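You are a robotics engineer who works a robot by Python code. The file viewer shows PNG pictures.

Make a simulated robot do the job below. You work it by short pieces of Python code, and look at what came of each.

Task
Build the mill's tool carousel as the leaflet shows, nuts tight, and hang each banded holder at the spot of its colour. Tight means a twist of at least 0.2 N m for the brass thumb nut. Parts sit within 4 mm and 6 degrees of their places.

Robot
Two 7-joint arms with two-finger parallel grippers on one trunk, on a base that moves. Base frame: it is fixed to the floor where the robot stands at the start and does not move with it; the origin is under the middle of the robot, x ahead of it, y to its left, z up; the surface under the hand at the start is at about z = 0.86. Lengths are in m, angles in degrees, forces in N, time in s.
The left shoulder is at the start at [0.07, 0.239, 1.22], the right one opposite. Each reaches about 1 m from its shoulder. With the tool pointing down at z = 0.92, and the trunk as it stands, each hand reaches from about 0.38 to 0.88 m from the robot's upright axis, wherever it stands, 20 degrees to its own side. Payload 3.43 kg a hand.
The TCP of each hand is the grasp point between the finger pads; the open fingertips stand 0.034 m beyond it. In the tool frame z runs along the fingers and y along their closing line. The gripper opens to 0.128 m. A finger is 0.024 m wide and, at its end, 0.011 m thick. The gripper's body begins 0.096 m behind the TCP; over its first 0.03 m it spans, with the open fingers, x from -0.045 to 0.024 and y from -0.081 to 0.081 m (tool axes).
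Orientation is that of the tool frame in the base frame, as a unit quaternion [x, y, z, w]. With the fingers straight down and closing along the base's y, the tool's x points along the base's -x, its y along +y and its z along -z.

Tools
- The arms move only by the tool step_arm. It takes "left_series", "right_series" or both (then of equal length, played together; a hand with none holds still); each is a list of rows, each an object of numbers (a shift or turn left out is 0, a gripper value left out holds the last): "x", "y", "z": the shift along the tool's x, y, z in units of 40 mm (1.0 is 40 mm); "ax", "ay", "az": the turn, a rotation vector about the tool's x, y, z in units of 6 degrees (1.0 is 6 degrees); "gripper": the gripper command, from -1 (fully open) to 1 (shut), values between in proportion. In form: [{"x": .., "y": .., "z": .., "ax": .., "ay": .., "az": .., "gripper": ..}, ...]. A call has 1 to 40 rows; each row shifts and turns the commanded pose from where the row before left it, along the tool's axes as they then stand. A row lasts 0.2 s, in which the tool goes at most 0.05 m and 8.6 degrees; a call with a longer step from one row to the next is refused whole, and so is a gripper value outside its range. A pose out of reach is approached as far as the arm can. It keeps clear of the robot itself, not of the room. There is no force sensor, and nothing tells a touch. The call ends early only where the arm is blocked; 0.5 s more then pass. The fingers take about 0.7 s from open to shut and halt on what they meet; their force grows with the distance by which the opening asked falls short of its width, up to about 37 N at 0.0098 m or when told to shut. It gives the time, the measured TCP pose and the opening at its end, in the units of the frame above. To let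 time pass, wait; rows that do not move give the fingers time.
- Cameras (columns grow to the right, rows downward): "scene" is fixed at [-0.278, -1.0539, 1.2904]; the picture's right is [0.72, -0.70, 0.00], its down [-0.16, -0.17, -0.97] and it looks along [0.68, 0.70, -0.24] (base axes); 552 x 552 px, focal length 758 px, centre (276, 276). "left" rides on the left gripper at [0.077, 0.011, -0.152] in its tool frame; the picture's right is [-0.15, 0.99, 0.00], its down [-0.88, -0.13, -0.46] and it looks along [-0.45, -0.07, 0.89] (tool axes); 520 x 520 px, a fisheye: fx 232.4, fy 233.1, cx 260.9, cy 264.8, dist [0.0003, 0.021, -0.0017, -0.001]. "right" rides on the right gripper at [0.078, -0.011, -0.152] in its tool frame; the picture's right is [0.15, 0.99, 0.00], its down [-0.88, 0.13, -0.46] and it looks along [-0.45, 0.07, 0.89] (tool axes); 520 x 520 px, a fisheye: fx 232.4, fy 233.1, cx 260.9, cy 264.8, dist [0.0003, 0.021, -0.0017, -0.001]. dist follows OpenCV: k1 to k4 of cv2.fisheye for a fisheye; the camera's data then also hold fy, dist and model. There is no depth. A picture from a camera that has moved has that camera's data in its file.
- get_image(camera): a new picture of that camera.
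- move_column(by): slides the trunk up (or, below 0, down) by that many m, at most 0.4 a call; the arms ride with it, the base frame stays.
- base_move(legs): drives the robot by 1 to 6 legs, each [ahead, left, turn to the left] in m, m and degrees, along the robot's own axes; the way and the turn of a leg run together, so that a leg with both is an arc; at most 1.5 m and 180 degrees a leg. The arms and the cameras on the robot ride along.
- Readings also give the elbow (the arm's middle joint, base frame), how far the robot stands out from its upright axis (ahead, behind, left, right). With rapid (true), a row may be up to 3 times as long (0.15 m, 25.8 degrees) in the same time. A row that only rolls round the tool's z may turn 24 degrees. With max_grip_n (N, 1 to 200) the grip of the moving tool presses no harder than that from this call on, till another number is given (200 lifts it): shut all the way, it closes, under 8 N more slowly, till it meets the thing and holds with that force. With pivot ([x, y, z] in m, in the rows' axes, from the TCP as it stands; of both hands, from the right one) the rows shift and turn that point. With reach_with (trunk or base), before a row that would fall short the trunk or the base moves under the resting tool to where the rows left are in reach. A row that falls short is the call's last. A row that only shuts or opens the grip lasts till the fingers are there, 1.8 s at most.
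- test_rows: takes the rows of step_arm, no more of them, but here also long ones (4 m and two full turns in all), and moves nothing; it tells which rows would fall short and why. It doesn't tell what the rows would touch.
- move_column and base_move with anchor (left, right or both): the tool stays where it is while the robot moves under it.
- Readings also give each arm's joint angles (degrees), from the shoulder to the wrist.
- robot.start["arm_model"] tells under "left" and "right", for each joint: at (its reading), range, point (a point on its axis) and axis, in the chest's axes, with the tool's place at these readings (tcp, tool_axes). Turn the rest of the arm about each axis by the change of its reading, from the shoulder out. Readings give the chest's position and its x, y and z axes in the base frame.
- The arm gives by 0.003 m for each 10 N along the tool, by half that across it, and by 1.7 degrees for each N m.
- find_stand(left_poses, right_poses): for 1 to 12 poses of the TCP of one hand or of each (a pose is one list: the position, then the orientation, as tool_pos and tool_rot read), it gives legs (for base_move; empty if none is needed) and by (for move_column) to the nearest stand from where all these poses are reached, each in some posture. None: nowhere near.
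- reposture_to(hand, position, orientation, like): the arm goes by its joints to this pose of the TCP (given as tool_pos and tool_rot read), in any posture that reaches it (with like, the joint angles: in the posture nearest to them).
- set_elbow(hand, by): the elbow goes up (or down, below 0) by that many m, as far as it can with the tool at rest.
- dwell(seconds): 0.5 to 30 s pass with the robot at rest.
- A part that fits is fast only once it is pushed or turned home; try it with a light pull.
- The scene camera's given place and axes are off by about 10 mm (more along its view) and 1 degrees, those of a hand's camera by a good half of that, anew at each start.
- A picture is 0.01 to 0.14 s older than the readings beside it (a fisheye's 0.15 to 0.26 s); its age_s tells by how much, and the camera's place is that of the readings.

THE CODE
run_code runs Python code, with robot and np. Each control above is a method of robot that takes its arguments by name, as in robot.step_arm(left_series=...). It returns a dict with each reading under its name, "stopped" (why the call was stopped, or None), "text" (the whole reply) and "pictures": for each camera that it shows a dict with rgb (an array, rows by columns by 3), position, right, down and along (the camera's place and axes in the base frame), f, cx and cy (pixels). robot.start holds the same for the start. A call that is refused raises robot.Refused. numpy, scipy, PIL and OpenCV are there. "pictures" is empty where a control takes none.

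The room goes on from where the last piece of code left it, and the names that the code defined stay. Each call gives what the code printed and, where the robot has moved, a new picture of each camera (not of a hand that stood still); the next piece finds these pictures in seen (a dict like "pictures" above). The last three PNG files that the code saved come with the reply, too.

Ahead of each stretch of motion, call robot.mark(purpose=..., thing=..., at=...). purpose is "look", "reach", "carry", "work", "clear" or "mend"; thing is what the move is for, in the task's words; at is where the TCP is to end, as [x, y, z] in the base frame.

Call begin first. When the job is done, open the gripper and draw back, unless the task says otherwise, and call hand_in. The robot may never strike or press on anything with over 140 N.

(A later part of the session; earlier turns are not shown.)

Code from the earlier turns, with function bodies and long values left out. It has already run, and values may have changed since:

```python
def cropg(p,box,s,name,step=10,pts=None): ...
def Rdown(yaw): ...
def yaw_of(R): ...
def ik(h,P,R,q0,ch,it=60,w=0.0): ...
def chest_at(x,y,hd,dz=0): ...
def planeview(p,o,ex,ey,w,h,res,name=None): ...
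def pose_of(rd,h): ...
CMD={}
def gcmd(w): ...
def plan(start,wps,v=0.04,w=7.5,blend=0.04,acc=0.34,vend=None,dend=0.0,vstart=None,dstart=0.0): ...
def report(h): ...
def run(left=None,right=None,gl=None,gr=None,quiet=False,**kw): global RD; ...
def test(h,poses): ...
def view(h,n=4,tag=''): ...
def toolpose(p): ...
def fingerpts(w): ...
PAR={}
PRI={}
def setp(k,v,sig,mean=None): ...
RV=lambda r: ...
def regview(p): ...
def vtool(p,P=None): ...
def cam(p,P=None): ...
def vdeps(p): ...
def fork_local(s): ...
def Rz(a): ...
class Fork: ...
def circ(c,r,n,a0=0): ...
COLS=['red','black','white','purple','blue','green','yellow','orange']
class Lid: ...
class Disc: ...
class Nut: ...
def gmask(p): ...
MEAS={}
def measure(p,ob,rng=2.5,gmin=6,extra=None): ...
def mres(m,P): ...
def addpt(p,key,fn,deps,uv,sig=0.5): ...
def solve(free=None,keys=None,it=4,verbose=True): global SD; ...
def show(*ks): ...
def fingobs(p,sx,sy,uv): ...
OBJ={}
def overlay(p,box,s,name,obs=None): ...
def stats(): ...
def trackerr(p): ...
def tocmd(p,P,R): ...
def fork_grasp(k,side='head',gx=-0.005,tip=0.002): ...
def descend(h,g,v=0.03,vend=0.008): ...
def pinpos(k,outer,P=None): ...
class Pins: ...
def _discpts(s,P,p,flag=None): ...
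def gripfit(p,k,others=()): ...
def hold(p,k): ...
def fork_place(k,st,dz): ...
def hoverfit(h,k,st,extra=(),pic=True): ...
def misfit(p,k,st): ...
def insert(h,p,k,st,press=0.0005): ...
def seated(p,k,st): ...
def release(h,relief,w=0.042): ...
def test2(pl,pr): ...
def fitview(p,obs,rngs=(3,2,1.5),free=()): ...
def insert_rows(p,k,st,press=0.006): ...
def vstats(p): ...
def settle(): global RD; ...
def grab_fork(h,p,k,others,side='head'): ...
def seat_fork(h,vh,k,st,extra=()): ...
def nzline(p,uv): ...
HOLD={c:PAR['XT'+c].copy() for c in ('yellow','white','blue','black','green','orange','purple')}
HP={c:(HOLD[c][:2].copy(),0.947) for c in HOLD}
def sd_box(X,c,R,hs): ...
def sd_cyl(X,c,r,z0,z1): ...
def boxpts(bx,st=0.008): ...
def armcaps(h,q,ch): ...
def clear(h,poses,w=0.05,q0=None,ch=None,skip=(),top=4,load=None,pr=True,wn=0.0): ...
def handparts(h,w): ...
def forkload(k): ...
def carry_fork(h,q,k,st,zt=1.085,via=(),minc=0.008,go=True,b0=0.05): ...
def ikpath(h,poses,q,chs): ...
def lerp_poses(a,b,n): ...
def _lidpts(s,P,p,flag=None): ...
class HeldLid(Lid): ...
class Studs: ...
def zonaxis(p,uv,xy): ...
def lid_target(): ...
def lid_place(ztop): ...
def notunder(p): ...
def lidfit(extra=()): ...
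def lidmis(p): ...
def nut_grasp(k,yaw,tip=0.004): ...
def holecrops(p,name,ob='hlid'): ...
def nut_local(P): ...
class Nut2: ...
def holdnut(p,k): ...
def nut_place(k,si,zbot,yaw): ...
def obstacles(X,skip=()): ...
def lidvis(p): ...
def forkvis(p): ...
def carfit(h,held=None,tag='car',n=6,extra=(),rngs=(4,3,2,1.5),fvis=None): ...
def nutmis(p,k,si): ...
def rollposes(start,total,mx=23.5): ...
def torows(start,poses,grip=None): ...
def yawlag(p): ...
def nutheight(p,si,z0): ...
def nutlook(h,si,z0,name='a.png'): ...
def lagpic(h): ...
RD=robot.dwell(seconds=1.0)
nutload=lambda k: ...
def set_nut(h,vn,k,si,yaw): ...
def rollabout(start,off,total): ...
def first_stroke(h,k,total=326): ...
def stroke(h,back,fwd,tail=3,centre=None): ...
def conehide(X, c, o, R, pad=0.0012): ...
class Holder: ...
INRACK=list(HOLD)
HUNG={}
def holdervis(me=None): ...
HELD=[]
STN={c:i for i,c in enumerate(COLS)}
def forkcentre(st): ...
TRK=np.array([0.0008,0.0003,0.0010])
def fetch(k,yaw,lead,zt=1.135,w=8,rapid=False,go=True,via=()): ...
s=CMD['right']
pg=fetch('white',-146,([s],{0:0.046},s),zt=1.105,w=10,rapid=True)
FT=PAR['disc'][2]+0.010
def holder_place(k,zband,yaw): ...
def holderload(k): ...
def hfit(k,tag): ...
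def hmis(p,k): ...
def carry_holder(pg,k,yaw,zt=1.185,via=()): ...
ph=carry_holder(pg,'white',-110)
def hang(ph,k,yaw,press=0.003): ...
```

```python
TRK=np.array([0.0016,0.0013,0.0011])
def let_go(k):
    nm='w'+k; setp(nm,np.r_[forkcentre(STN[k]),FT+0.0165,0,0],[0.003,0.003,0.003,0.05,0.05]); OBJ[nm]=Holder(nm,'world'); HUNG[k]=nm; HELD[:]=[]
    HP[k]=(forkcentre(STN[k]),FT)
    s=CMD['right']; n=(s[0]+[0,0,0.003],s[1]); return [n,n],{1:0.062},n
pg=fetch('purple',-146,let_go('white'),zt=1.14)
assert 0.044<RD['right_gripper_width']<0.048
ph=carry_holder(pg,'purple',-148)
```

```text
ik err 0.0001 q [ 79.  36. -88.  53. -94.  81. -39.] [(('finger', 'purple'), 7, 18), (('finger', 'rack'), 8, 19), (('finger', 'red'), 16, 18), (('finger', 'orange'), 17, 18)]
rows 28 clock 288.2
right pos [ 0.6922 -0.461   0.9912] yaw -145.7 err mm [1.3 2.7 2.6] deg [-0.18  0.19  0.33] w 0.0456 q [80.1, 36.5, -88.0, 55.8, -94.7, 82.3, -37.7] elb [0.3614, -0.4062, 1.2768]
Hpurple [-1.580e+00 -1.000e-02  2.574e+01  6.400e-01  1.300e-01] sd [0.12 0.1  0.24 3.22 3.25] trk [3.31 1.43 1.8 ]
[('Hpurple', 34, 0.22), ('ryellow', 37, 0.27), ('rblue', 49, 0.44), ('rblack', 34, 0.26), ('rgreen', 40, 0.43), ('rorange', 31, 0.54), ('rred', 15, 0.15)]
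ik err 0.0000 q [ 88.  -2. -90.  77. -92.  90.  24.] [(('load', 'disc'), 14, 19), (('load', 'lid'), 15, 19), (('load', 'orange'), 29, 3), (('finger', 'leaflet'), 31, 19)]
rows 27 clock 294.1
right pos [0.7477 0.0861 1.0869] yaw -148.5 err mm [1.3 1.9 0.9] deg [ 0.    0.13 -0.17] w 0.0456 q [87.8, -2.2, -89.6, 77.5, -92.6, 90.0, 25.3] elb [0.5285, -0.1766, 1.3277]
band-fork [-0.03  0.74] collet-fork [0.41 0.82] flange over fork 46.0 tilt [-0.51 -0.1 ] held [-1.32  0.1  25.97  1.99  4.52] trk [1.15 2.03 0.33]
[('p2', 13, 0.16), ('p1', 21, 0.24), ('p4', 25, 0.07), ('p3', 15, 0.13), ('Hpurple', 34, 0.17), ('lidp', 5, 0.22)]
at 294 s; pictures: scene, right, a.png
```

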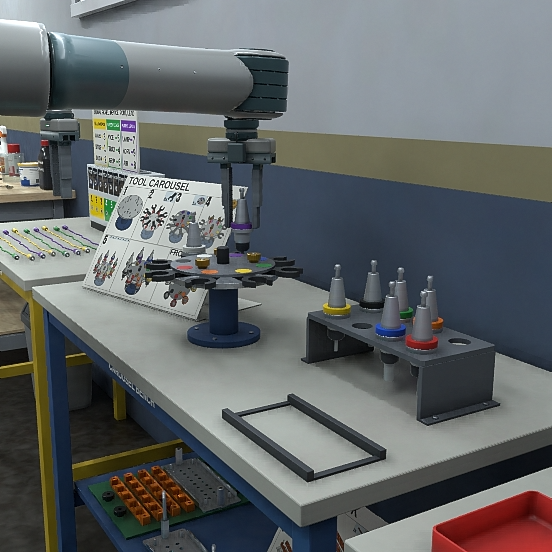

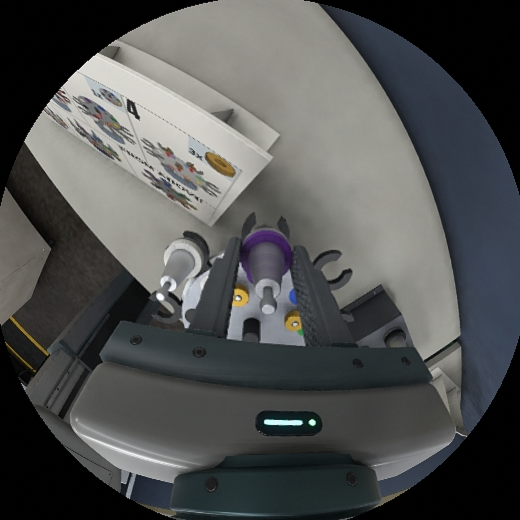

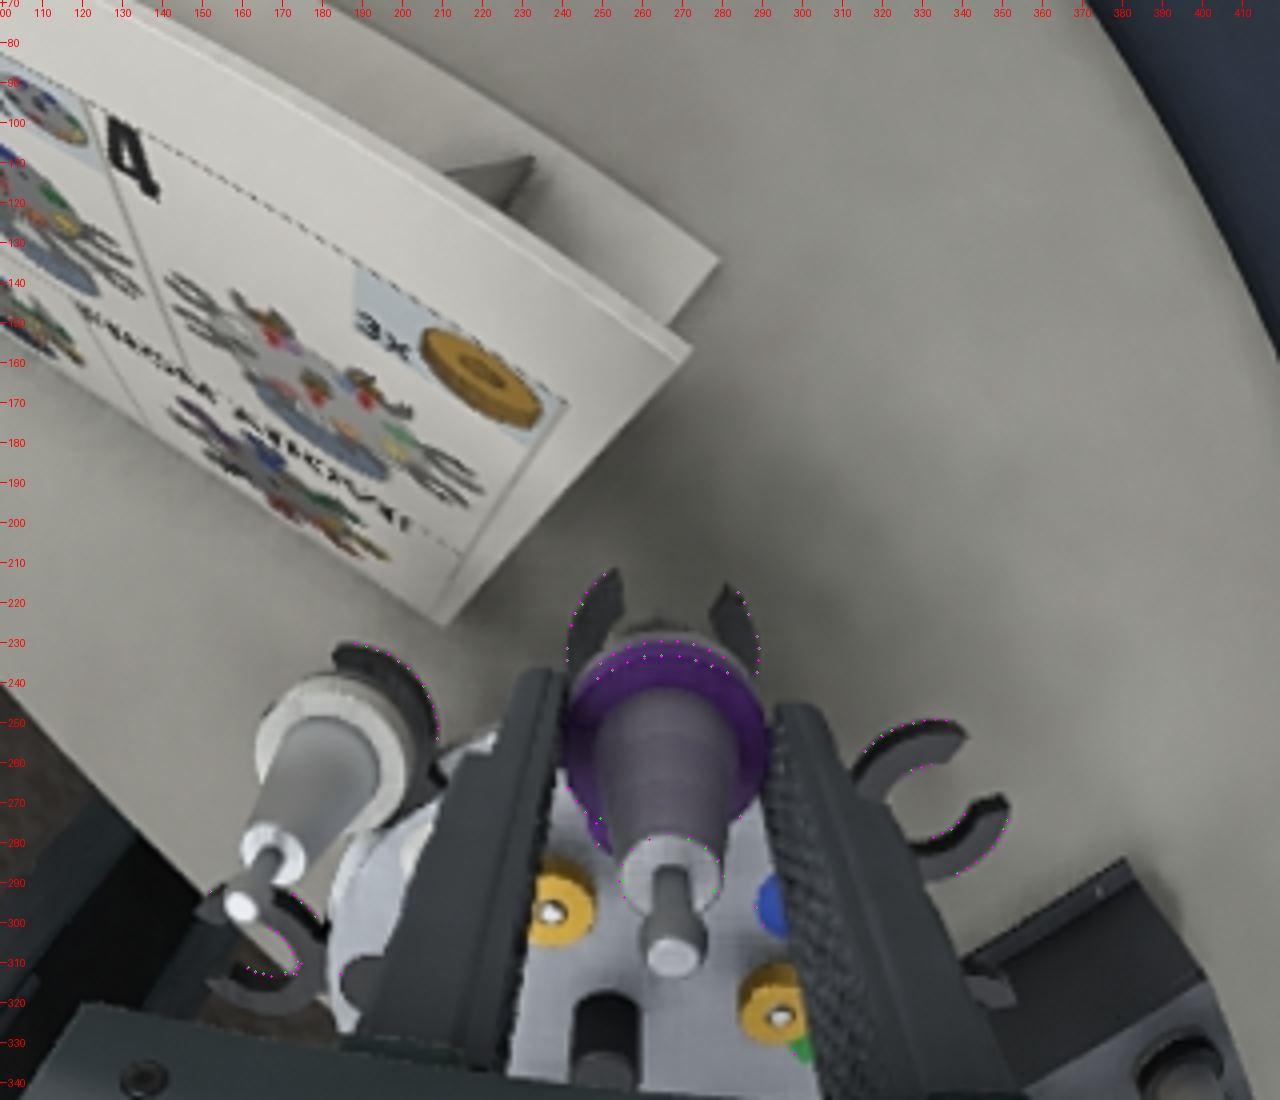

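```python
_,_,b=clear('right',[holder_place('purple',FT+0.0165,-148)],w=0.062,top=4)
assert [v[0] for k,v in b if k[1]=='leaflet'] ==[] or min(v[0] for k,v in b if k[1]=='leaflet')>0.008
def seatcheck(p,k):
    o,R=OBJ['H'+k].frame(PAR,p); return abs(o[2]-0.0165-FT)<0.0015 and np.linalg.norm(o[:2]-forkcentre(STN[k]))<0.002
pi=hang(ph,'purple',-148); assert seatcheck(pi,'purple')
TRK=np.array([0.002,0.0014,0.0011])
pg=fetch('black',-60,let_go('purple'),zt=1.14)
assert 0.044<RD['right_gripper_width']<0.048
ph=carry_holder(pg,'black',-58)
```

```text
ik err 0.0000 q [ 84.  -3. -92.  75. -95.  87.  23.] [(('finger', 'fork3'), 9, 0), (('finger', 'leaflet'), 10, 0), (('finger', 'lid'), 23, 0), (('finger', 'disc'), 25, 0)]
rows 10 clock 296.2
right pos [0.7484 0.0856 1.0411] yaw -148.0 err mm [1.7 2.1 4.1] deg [-0.13  0.04 -0.  ] w 0.0456 q [84.4, -2.5, -91.9, 76.1, -95.1, 87.2, 23.9] elb [0.5276, -0.1745, 1.2992]
band-fork [ 0.2  -0.31] collet-fork [ 0.18 -0.24] flange over fork 0.7 tilt [ 0.02 -0.08] held [-1.16 -0.03 25.71  2.49  4.06] trk [1.27 1.49 3.77]
ik err 0.0001 q [ 80.  26. -91.  71. -97.  82. -98.] [(('finger', 'black'), 5, 14), (('finger', 'rack'), 8, 15), (('finger', 'green'), 15, 14), (('finger', 'yellow'), 18, 14)]
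rows 24 clock 302.3
right pos [ 0.7403 -0.259   0.993 ] yaw -59.7 err mm [2.2 0.6 4.4] deg [-0.06 -0.1   0.25] w 0.0456 q [80.1, 26.5, -90.1, 72.1, -97.2, 82.8, -97.1] elb [0.4138, -0.3604, 1.2759]
Hblack [-0.21  0.16 26.59  1.88 -3.99] sd [0.14 0.13 0.29 3.39 3.36] trk [1.33 1.26 2.66]
[('Hblack', 29, 0.22), ('ryellow', 30, 0.26), ('rblue', 46, 0.33), ('rgreen', 9, 0.53), ('rorange', 22, 0.21), ('rred', 10, 0.25)]
ik err 0.0001 q [ 88.   3. -91. 113. -92.  89. -35.] [(('load', 'disc'), 16, 15), (('load', 'lid'), 16, 15), (('load', 'knob'), 29, 8), (('load', 'nut0'), 47, 8)]
rows 23 clock 307.0
right pos [0.5698 0.1255 1.0881] yaw -58.3 err mm [1.5 0.1 1.3] deg [-0.03  0.05  0.02] w 0.0456 q [89.2, 2.2, -91.9, 113.1, -91.8, 88.4, -33.6] elb [0.518, -0.2112, 1.3362]
band-fork [-1.59  0.94] collet-fork [-1.84  0.89] flange over fork 47.8 tilt [0.28 0.06] held [ 0.2   0.03 26.4   6.08 -1.59] trk [0.74 2.08 1.66]
[('p0', 48, 0.15), ('p7', 50, 0.13), ('p2', 9, 0.24), ('p1', 14, 0.27), ('Hblack', 29, 0.27), ('lidp', 5, 0.09)]
at 307 s; pictures: scene, right, a.png
```

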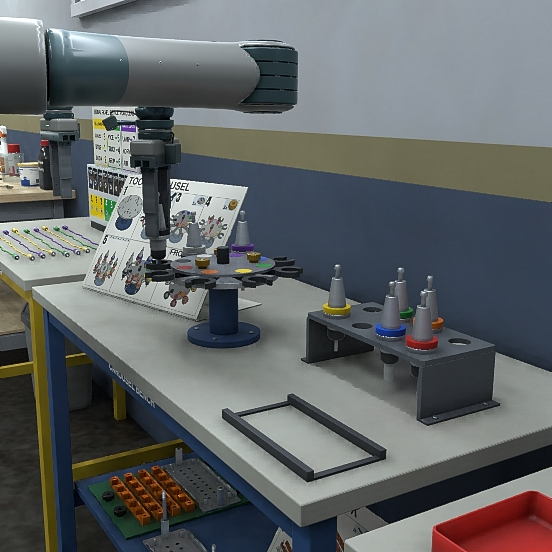

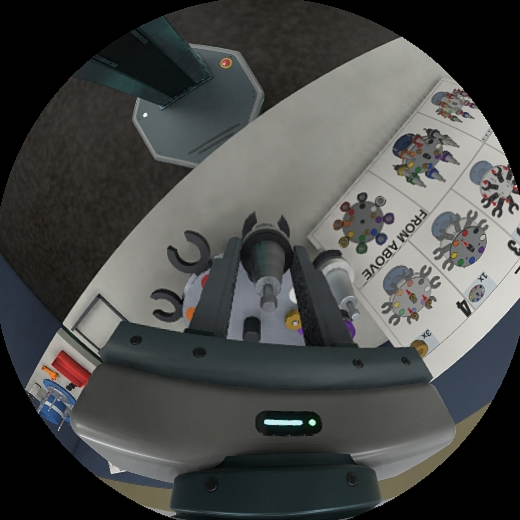

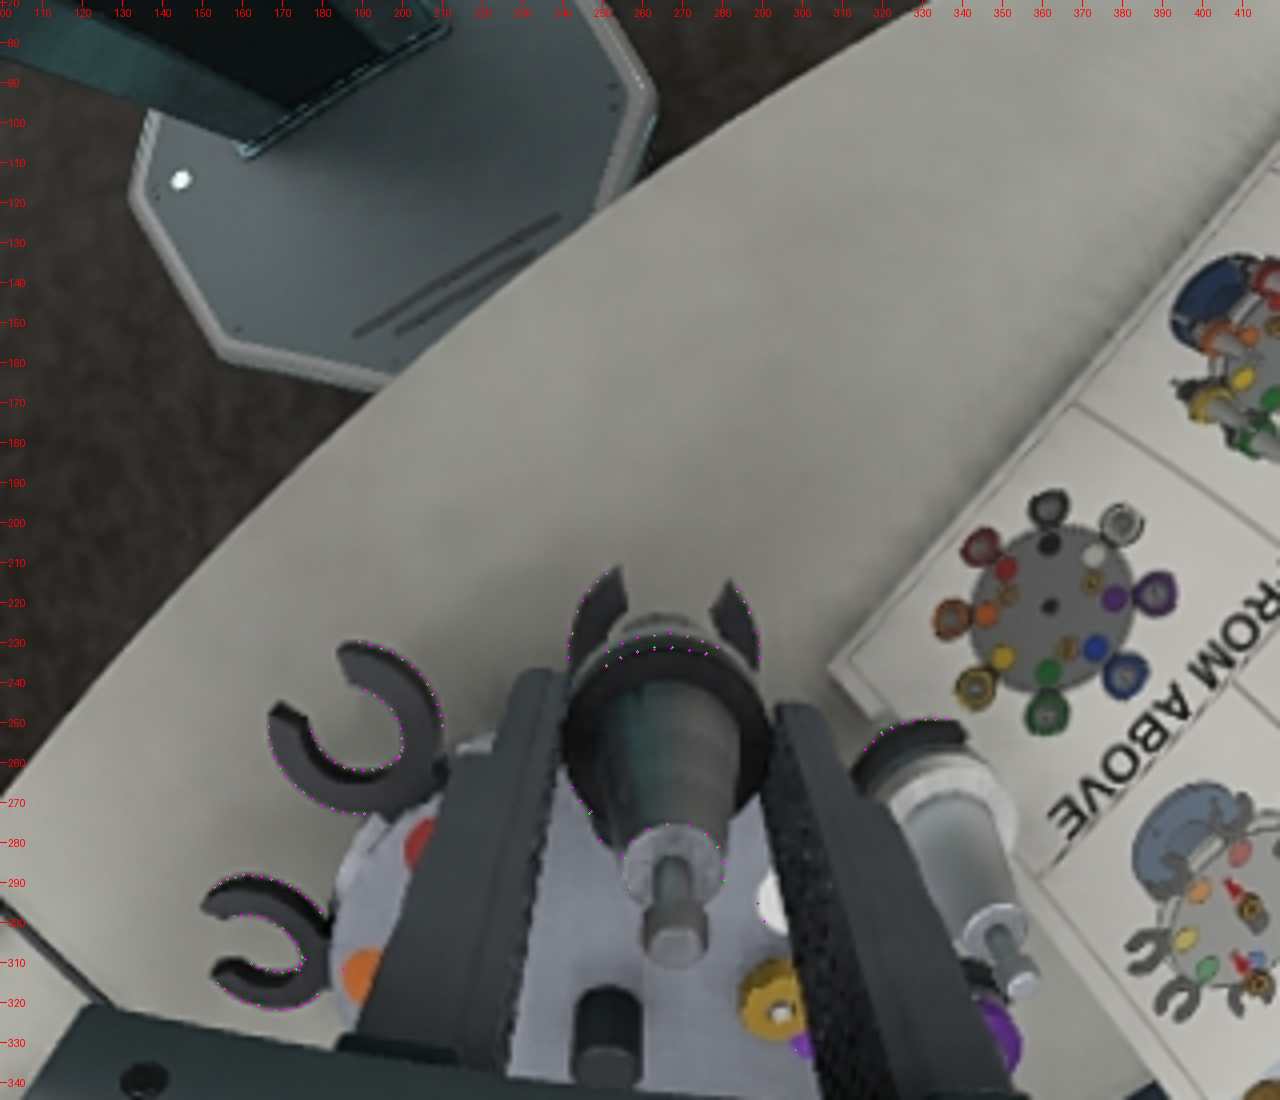

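```python
pi=hang(ph,'black',-58); assert seatcheck(pi,'black')
TRK=np.array([0.0016,0.0015,0.002])
pg=fetch('blue',-60,let_go('black'),zt=1.14)
assert 0.044<RD['right_gripper_width']<0.048
TRK=np.array([0.0011,0.0016,0.0011])
ph=carry_holder(pg,'blue',-25)
```

```text
rows 10 clock 309.0
right pos [0.5712 0.1259 1.0411] yaw -58.0 err mm [1.4 1.5 5. ] deg [0.05 0.12 0.01] w 0.0456 q [85.2, 2.3, -95.7, 111.9, -96.8, 86.1, -34.9] elb [0.5197, -0.2085, 1.3059]
band-fork [-0.29  0.04] collet-fork [-0.44  0.03] flange over fork 0.7 tilt [0.17 0.01] held [ 0.3   0.04 26.21  3.86 -2.7 ] trk [0.64 2.04 5.13]
ik err 0.0001 q [  80.   45.  -92.   83.  -96.   80. -104.] [(('finger', 'blue'), 5, 16), (('finger', 'rack'), 7, 17), (('finger', 'red'), 15, 16), (('finger', 'orange'), 18, 16)]
rows 26 clock 315.4
right pos [ 0.6352 -0.378   0.9891] yaw -59.8 err mm [2.4 0.2 1.4] deg [-0.14  0.21  0.16] w 0.0455 q [80.6, 45.1, -92.0, 84.1, -96.0, 80.7, -103.4] elb [0.3057, -0.4383, 1.2812]
Hblue [ 1.12  0.36 24.16 -5.05 -2.43] sd [0.12 0.15 0.23 3.55 3.29] trk [1.79 0.32 1.07]
[('Hblue', 28, 0.26), ('ryellow', 47, 0.16), ('rgreen', 49, 0.34), ('rred', 10, 0.24), ('rorange', 6, 0.2)]
ik err 0.0000 q [  89.    6.  -91.   76.  -91.   89. -108.] [(('load', 'disc'), 16, 15), (('load', 'lid'), 17, 15), (('load', 'yellow'), 31, 5), (('load', 'nut2'), 47, 15)]
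rows 23 clock 320.1
right pos [ 0.7643 -0.0132  1.0855] yaw -25.2 err mm [2.  1.2 1.1] deg [-0.1  -0.24  0.12] w 0.0455 q [88.5, 6.4, -90.2, 77.1, -91.9, 89.5, -107.2] elb [0.5077, -0.2395, 1.3285]
band-fork [0.2  0.58] collet-fork [0.65 0.34] flange over fork 49.3 tilt [-0.52  0.27] held [ 1.15  0.24 24.06 -4.26 -5.17] trk [1.21 2.33 3.26]
[('lidp', 92, 0.19), ('p0', 17, 0.13), ('p7', 42, 0.08), ('p2', 15, 0.1), ('p1', 14, 0.15), ('p4', 33, 0.17), ('p3', 16, 0.07), ('p6', 48, 0.09), ('p5', 50, 0.23), ('Hblue', 25, 0.28)]
at 320 s; pictures: scene, right, a.png
```

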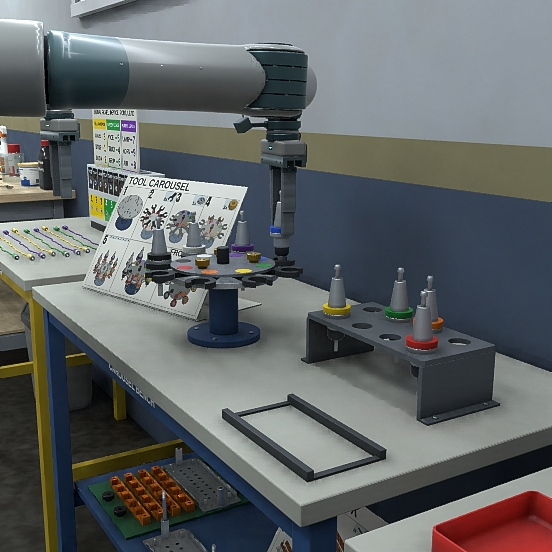

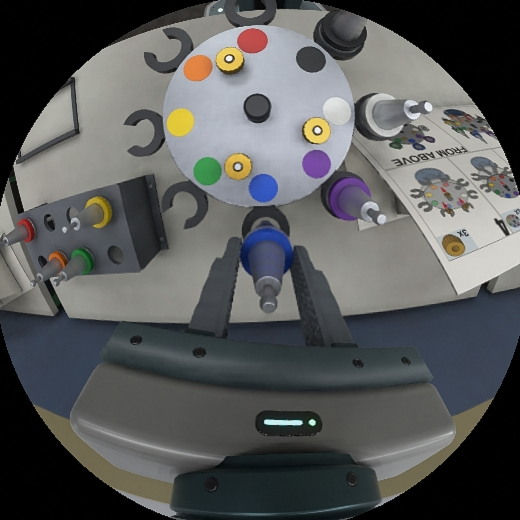

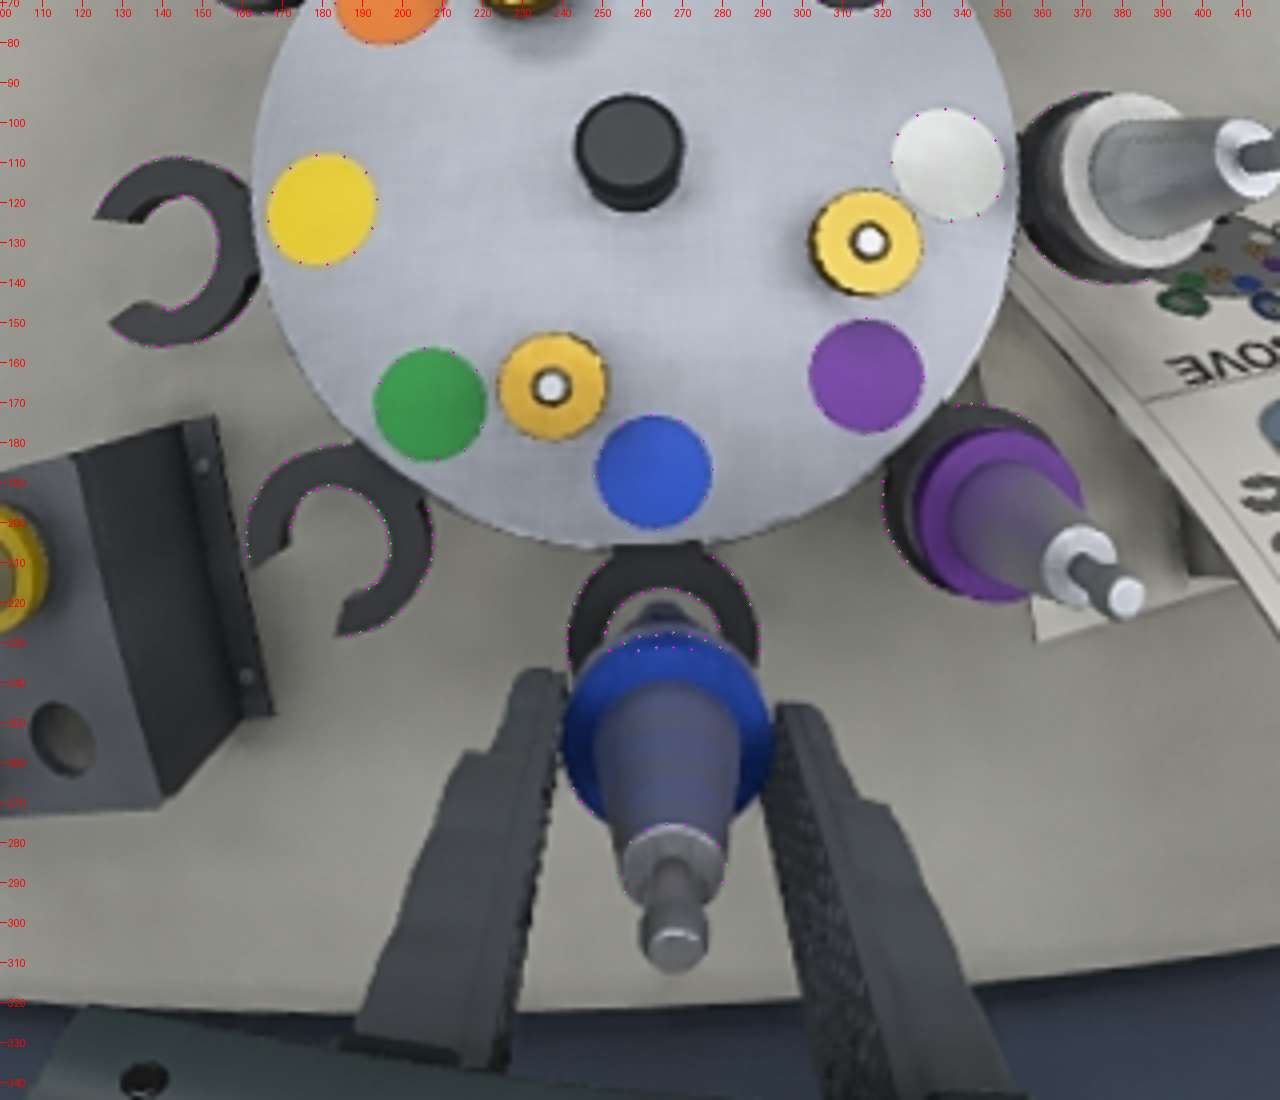

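```python
pi=hang(ph,'blue',-25)
print(seatcheck(pi,'blue'))
print(RD['right_gripper_width'])
```

```text
rows 10 clock 322.2
right pos [ 0.7623 -0.0117  1.0391] yaw -25.2 err mm [-0.   3.3  7. ] deg [ 0.17 -0.41  0.05] w 0.0455 q [84.9, 6.1, -92.0, 75.5, -94.3, 86.3, -108.2] elb [0.5074, -0.2349, 1.3003]
band-fork [-0.42  0.01] collet-fork [-0.05 -0.07] flange over fork 1.0 tilt [-0.42  0.09] held [ 1.06  0.25 24.07 -3.46 -9.01] trk [0.6  2.36 7.24]
True
0.0455
at 322 s; pictures: scene, right, a.png
```

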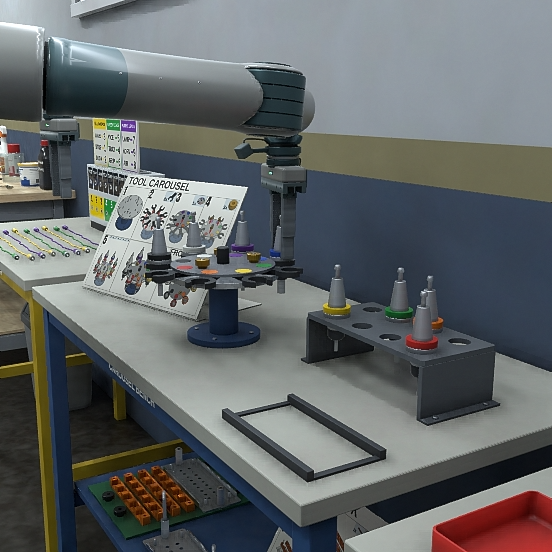

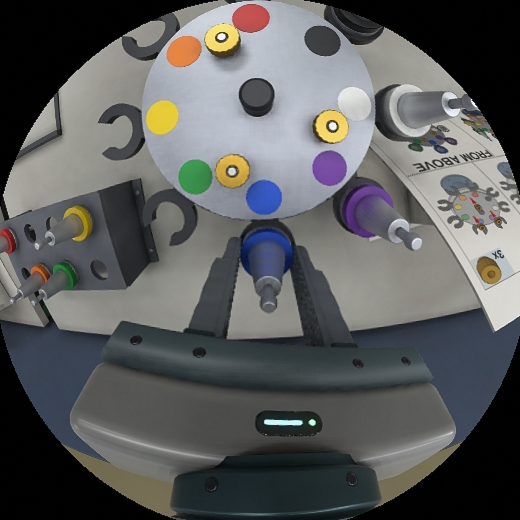

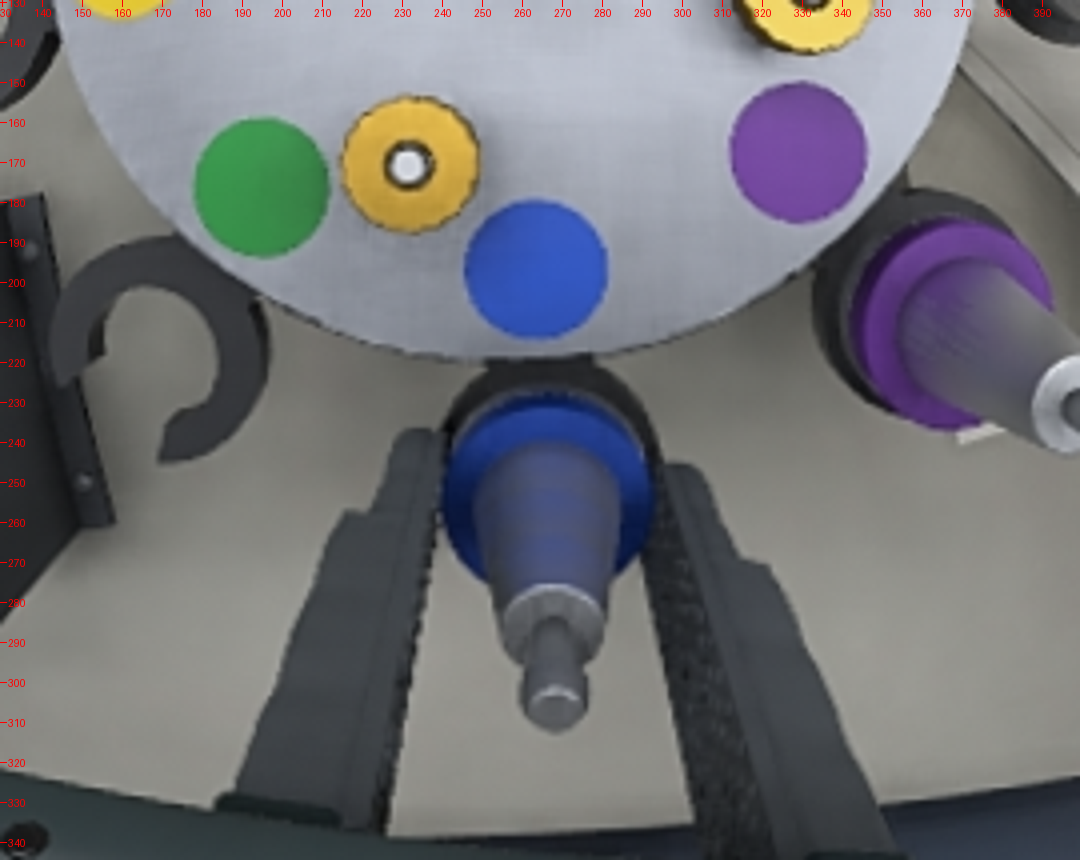

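```python
TRK=np.array([0.0016,0.0012,0.0015])
pg=fetch('red',-60,let_go('blue'),zt=1.14)
print(pg is None, RD['right_gripper_width'])
```

```text
ik err 0.0001 q [  80.   48.  -91.   76.  -94.   80. -114.] [(('finger', 'red'), 5, 15), (('finger', 'rack'), 7, 16), (('finger', 'blue'), 20, 0), (('finger', 'orange'), 38, 15)]
rows 25 clock 328.8
right pos [ 0.6182 -0.4452  0.9915] yaw -59.7 err mm [1.5 0.8 3.3] deg [ 0.26 -0.02  0.25] w 0.0457 q [80.6, 48.5, -91.1, 77.7, -94.2, 80.4, -113.6] elb [0.2826, -0.452, 1.2854]
Hred [-1.000e-02  1.000e-02  2.642e+01  2.680e+00 -5.070e+00] sd [0.13 0.13 0.29 3.41 3.29] trk [1.42 0.62 2.9 ]
[('Hred', 29, 0.23), ('ryellow', 41, 0.11), ('rgreen', 51, 0.27), ('rorange', 48, 0.2)]
False 0.0457
at 329 s; pictures: scene, right, a.png
```

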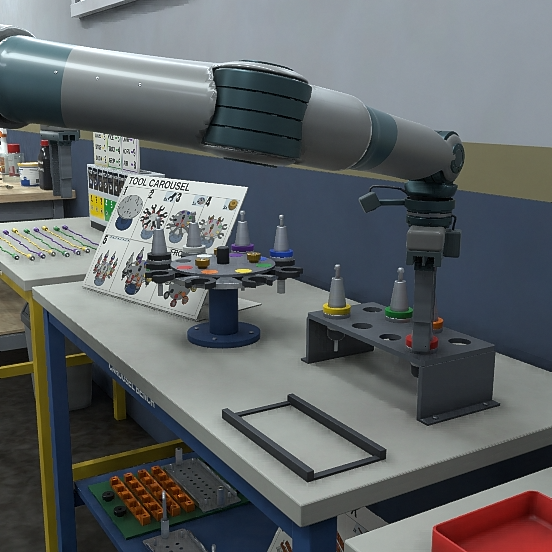

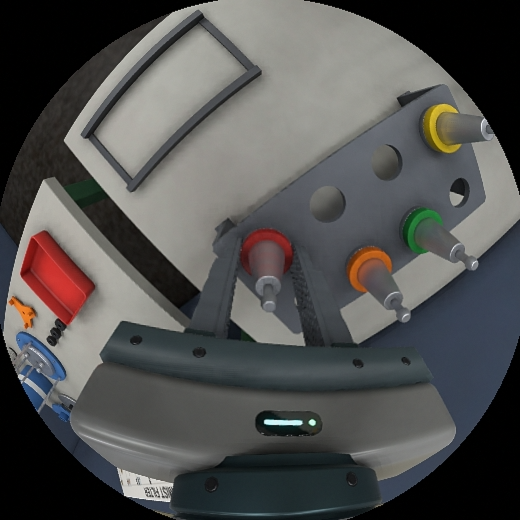

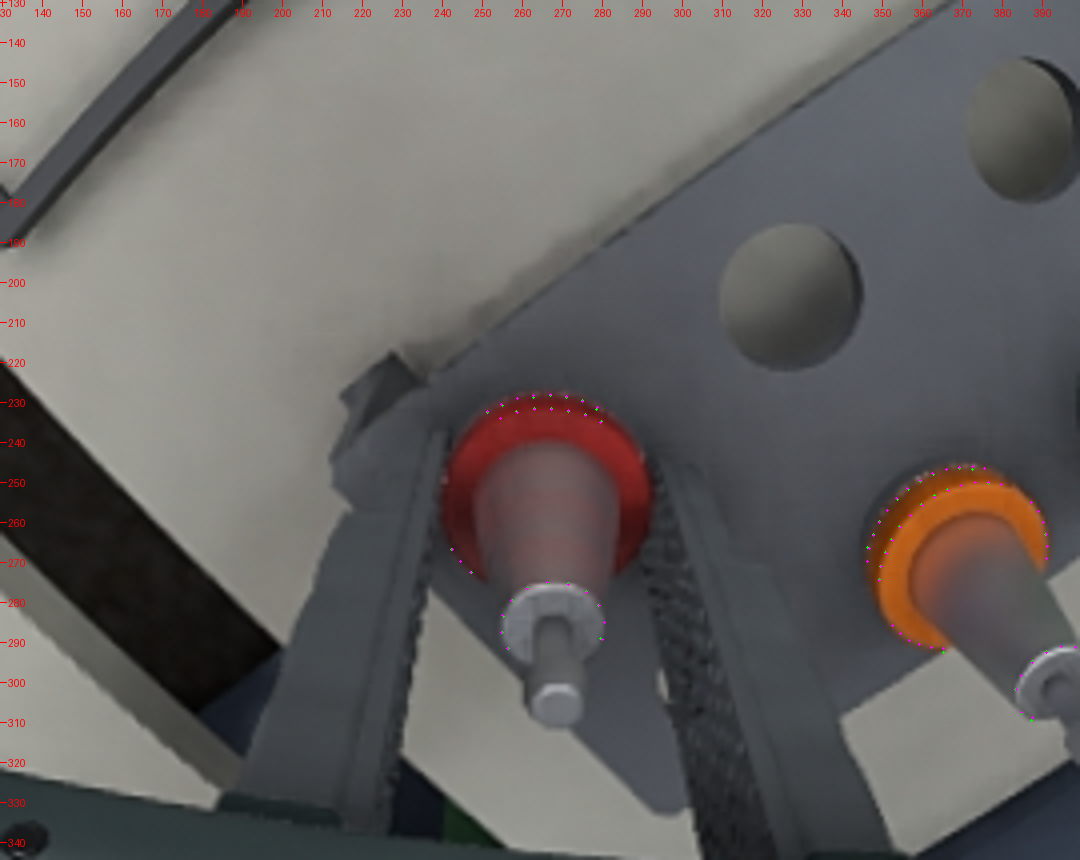

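```python
assert 0.044<RD['right_gripper_width']<0.048
TRK=np.array([0.0011,0.0016,0.0015])
ph=carry_holder(pg,'red',-20)
print(ph is None)
```

```text
ik err 0.0001 q [ 89.  15. -92. 127. -92.  88. -70.] [(('load', 'disc'), 16, 16), (('load', 'lid'), 16, 18), (('load', 'nut0'), 48, 18), (('finger', 'black'), 49, 18)]
rows 26 clock 334.1
right pos [0.513  0.0471 1.0878] yaw -20.4 err mm [0.5 1.4 1.5] deg [ 0.08  0.12 -0.13] w 0.0457 q [89.4, 14.3, -92.5, 127.5, -91.9, 87.9, -69.4] elb [0.4808, -0.295, 1.3353]
band-fork [-1.21  0.86] collet-fork [-1.49  0.69] flange over fork 47.7 tilt [0.33 0.19] held [ 0.34  0.07 26.22  5.65 -0.16] trk [0.2  2.35 1.97]
[('p0', 14, 0.12), ('p7', 45, 0.15), ('p1', 11, 0.12), ('p6', 19, 0.13), ('Hred', 29, 0.24)]
False
at 334 s; pictures: scene, right, a.png
```

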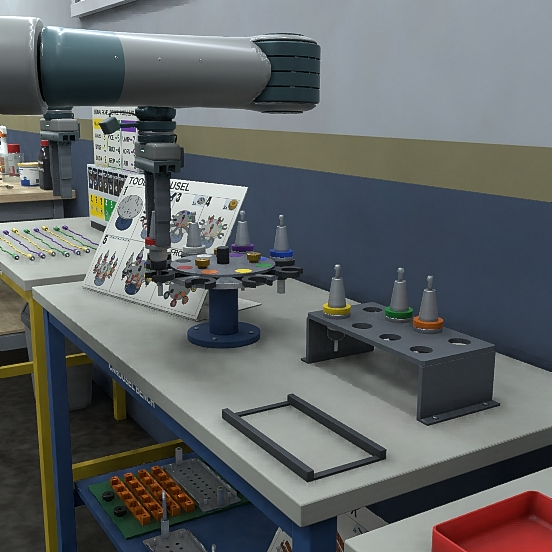

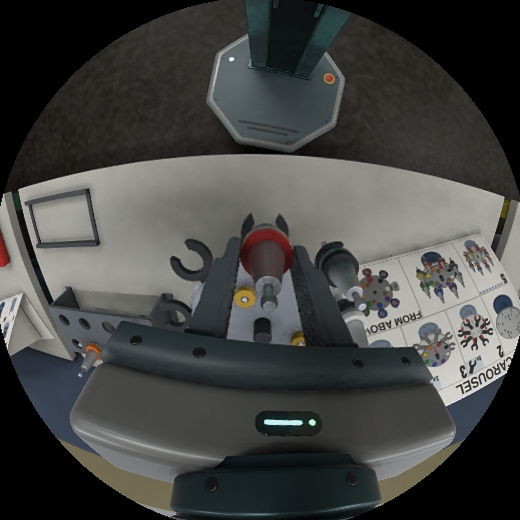

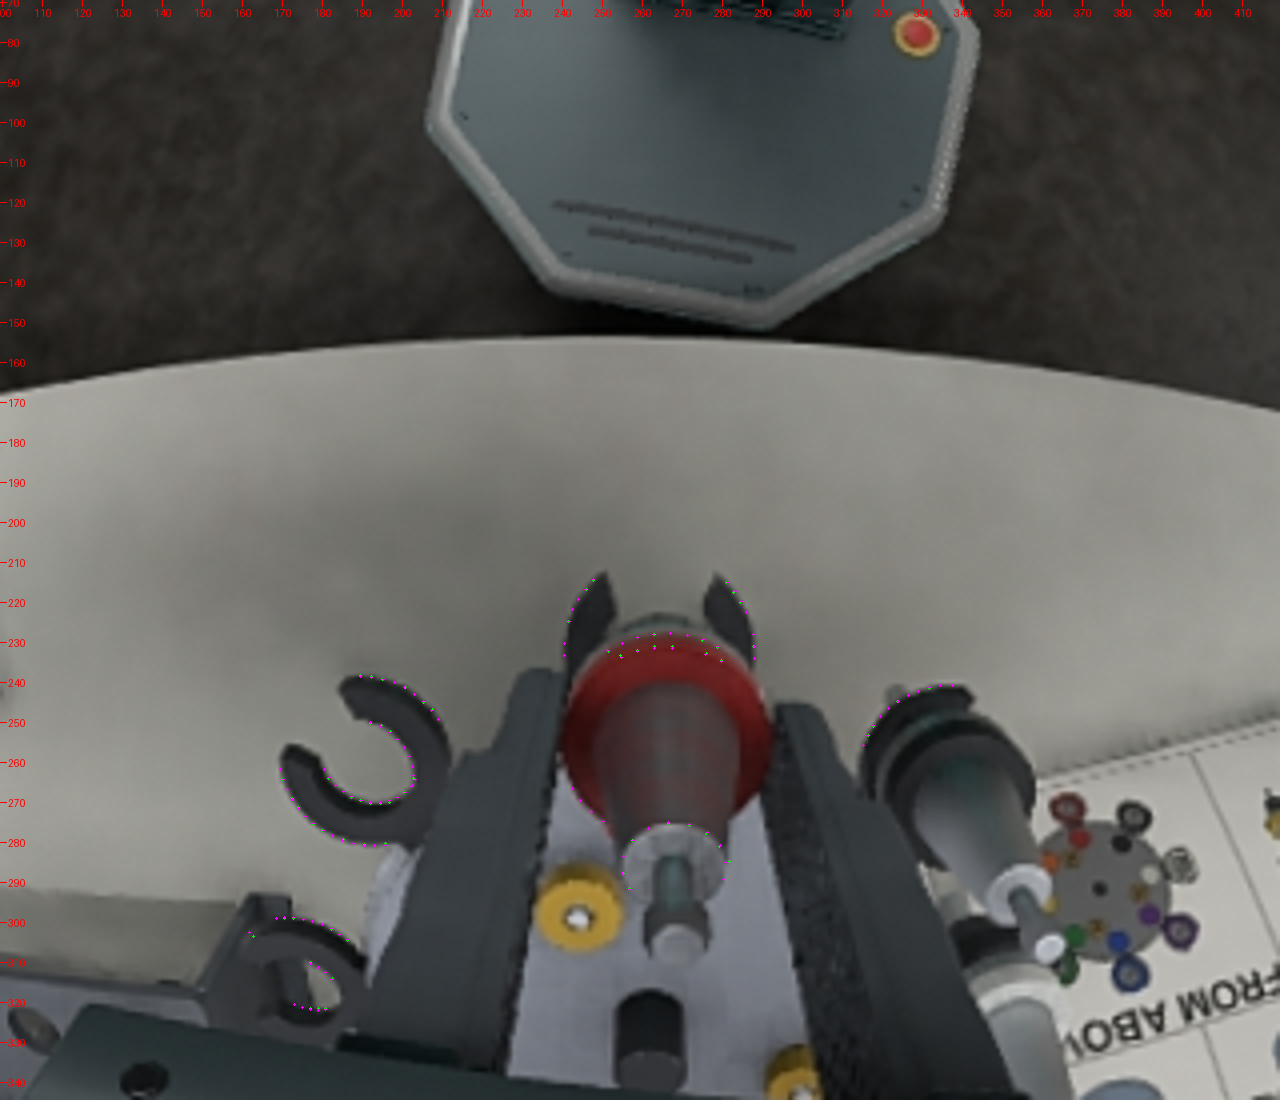

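```python
pi=hang(ph,'red',-20)
print(seatcheck(pi,'red'))
```

```text
rows 10 clock 336.2
right pos [0.5143 0.0465 1.0404] yaw -19.8 err mm [0.7 1.7 4.8] deg [-0.19 -0.01  0.18] w 0.0457 q [85.6, 14.4, -96.8, 126.7, -98.4, 85.9, -70.3] elb [0.4804, -0.2909, 1.3028]
band-fork [-0.25 -0.16] collet-fork [-0.23 -0.31] flange over fork 0.6 tilt [-0.03  0.16] held [4.000e-01 2.000e-02 2.608e+01 6.050e+00 2.670e+00] trk [-0.06  2.3   5.47]
True
at 336 s; pictures: scene, right, a.png
```

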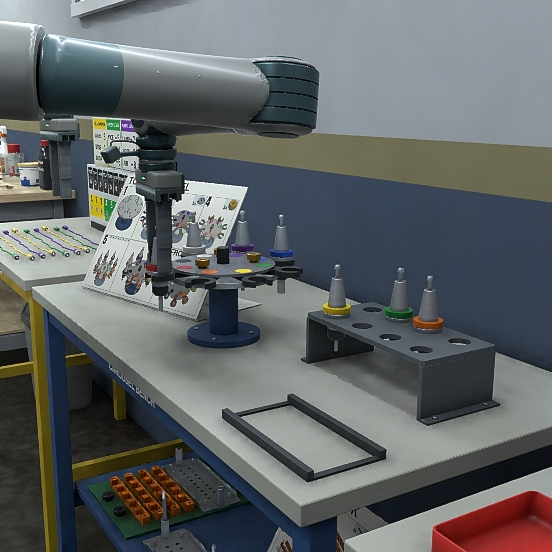

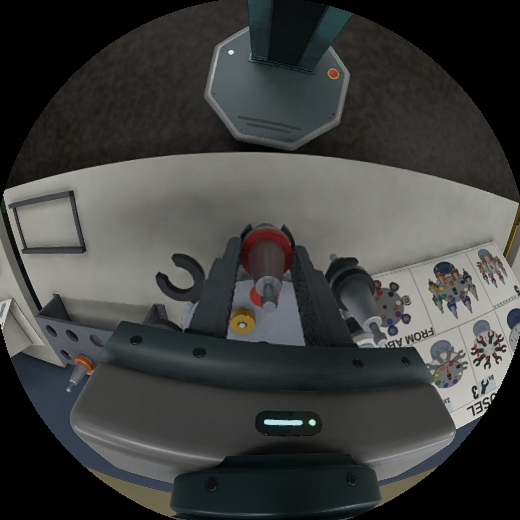

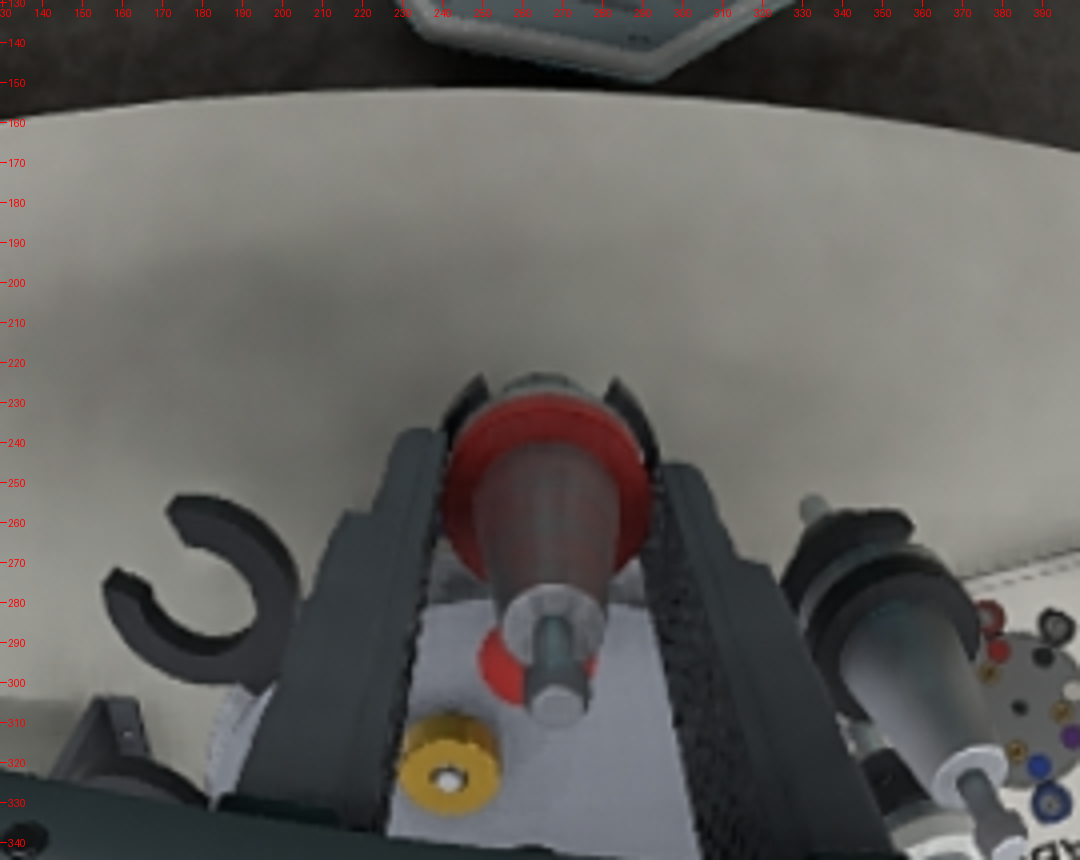

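```python
TRK=np.array([0.0016,0.0012,0.0015])
pg=fetch('green',-60,let_go('red'),zt=1.14)
print(pg is None, RD['right_gripper_width'])
```

```text
ik err 0.0001 q [  82.   31.  -94.   67.  -93.   80. -106.] [(('finger', 'green'), 5, 14), (('finger', 'rack'), 7, 15), (('finger', 'orange'), 15, 14), (('finger', 'red'), 23, 0)]
rows 24 clock 342.1
right pos [ 0.7244 -0.3255  0.9904] yaw -59.9 err mm [2.  1.9 2.2] deg [-0.26  0.02  0.1 ] w 0.0457 q [82.1, 31.1, -93.5, 69.3, -93.9, 80.4, -104.2] elb [0.3908, -0.3822, 1.286]
Hgreen [-1.19 -0.08 25.61  4.82 -7.07] sd [0.13 0.13 0.27 3.49 3.33] trk [1.9  2.29 2.16]
[('Hgreen', 30, 0.32), ('ryellow', 50, 0.13), ('rorange', 10, 0.13)]
False 0.0457
at 342 s; pictures: scene, right, a.png
```

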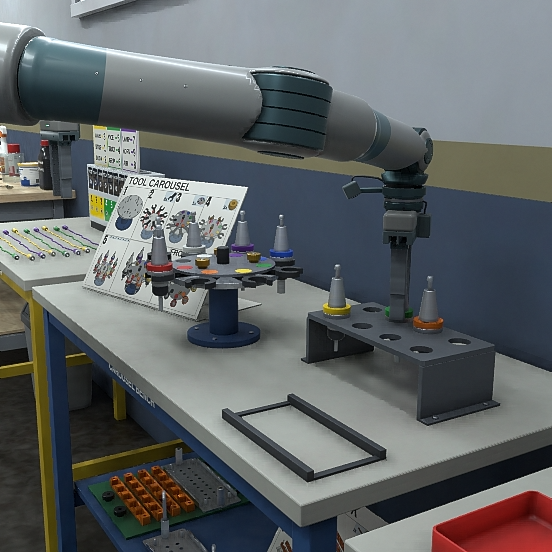

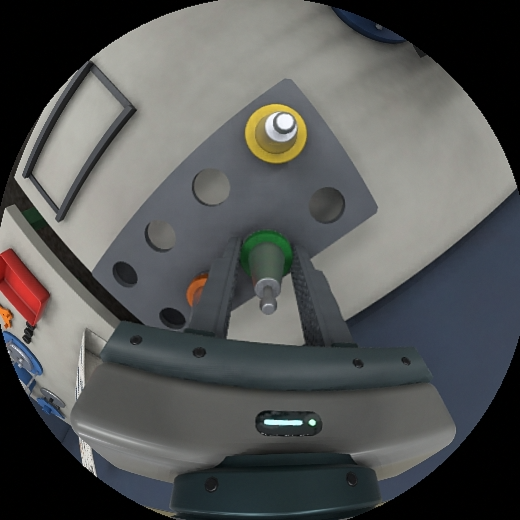

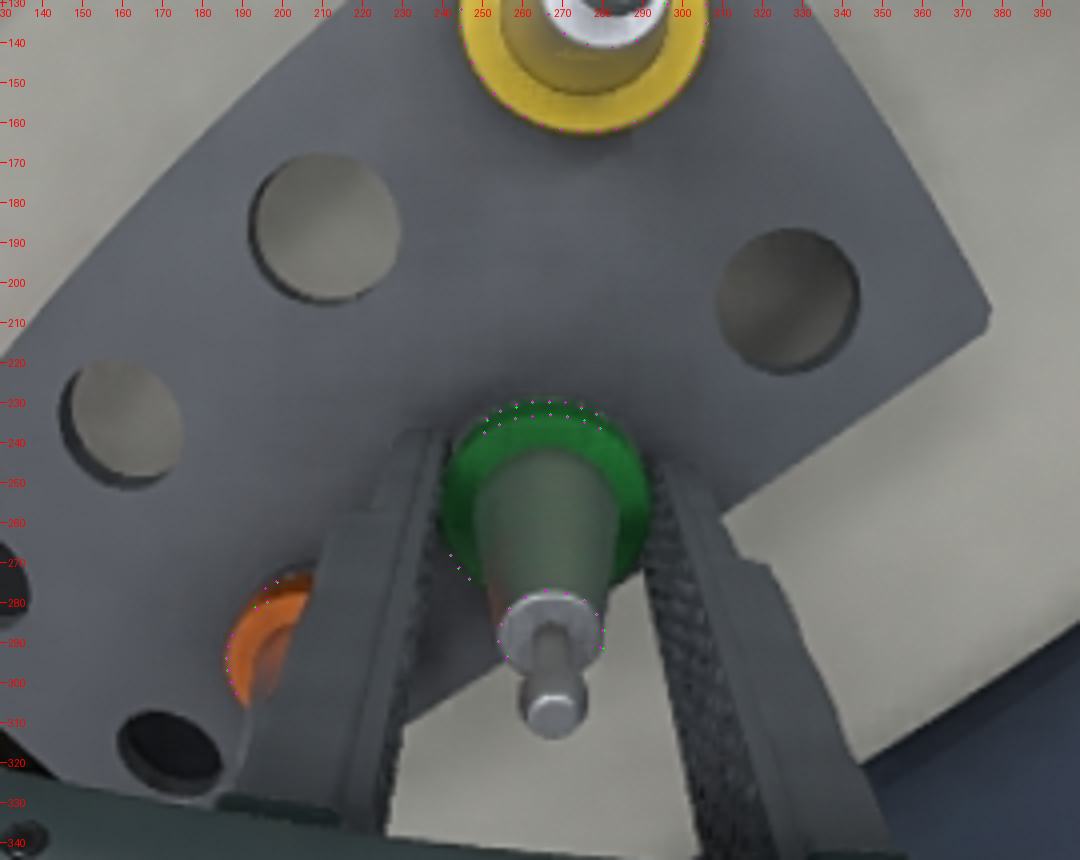

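```python
assert 0.044<RD['right_gripper_width']<0.048
TRK=np.array([0.0011,0.0016,0.0015])
ph=carry_holder(pg,'green',-58)
print(ph is None)
```

```text
ik err 0.0000 q [ 89.  20. -92.  91. -90.  87. -74.] [(('load', 'disc'), 17, 11), (('load', 'lid'), 18, 11), (('load', 'orange'), 46, 0), (('finger', 'blue'), 48, 11)]
rows 19 clock 346.2
right pos [ 0.7037 -0.0889  1.0864] yaw -58.2 err mm [-0.   2.9  0.9] deg [-0.06 -0.19  0.06] w 0.0457 q [89.6, 19.9, -92.1, 92.3, -90.6, 87.4, -72.3] elb [0.4551, -0.3243, 1.3382]
band-fork [-0.7  0.8] collet-fork [-0.59  0.4 ] flange over fork 48.1 tilt [-0.13  0.47] held [-1.19 -0.14 25.41  7.93 -9.41] trk [0.36 2.55 2.36]
[('lidp', 90, 0.21), ('p0', 12, 0.14), ('p7', 49, 0.1), ('p2', 13, 0.11), ('p1', 9, 0.15), ('p4', 17, 0.09), ('p3', 16, 0.15), ('p6', 50, 0.09), ('p5', 28, 0.27), ('Hgreen', 23, 0.3)]
False
at 346 s; pictures: scene, right, a.png
```

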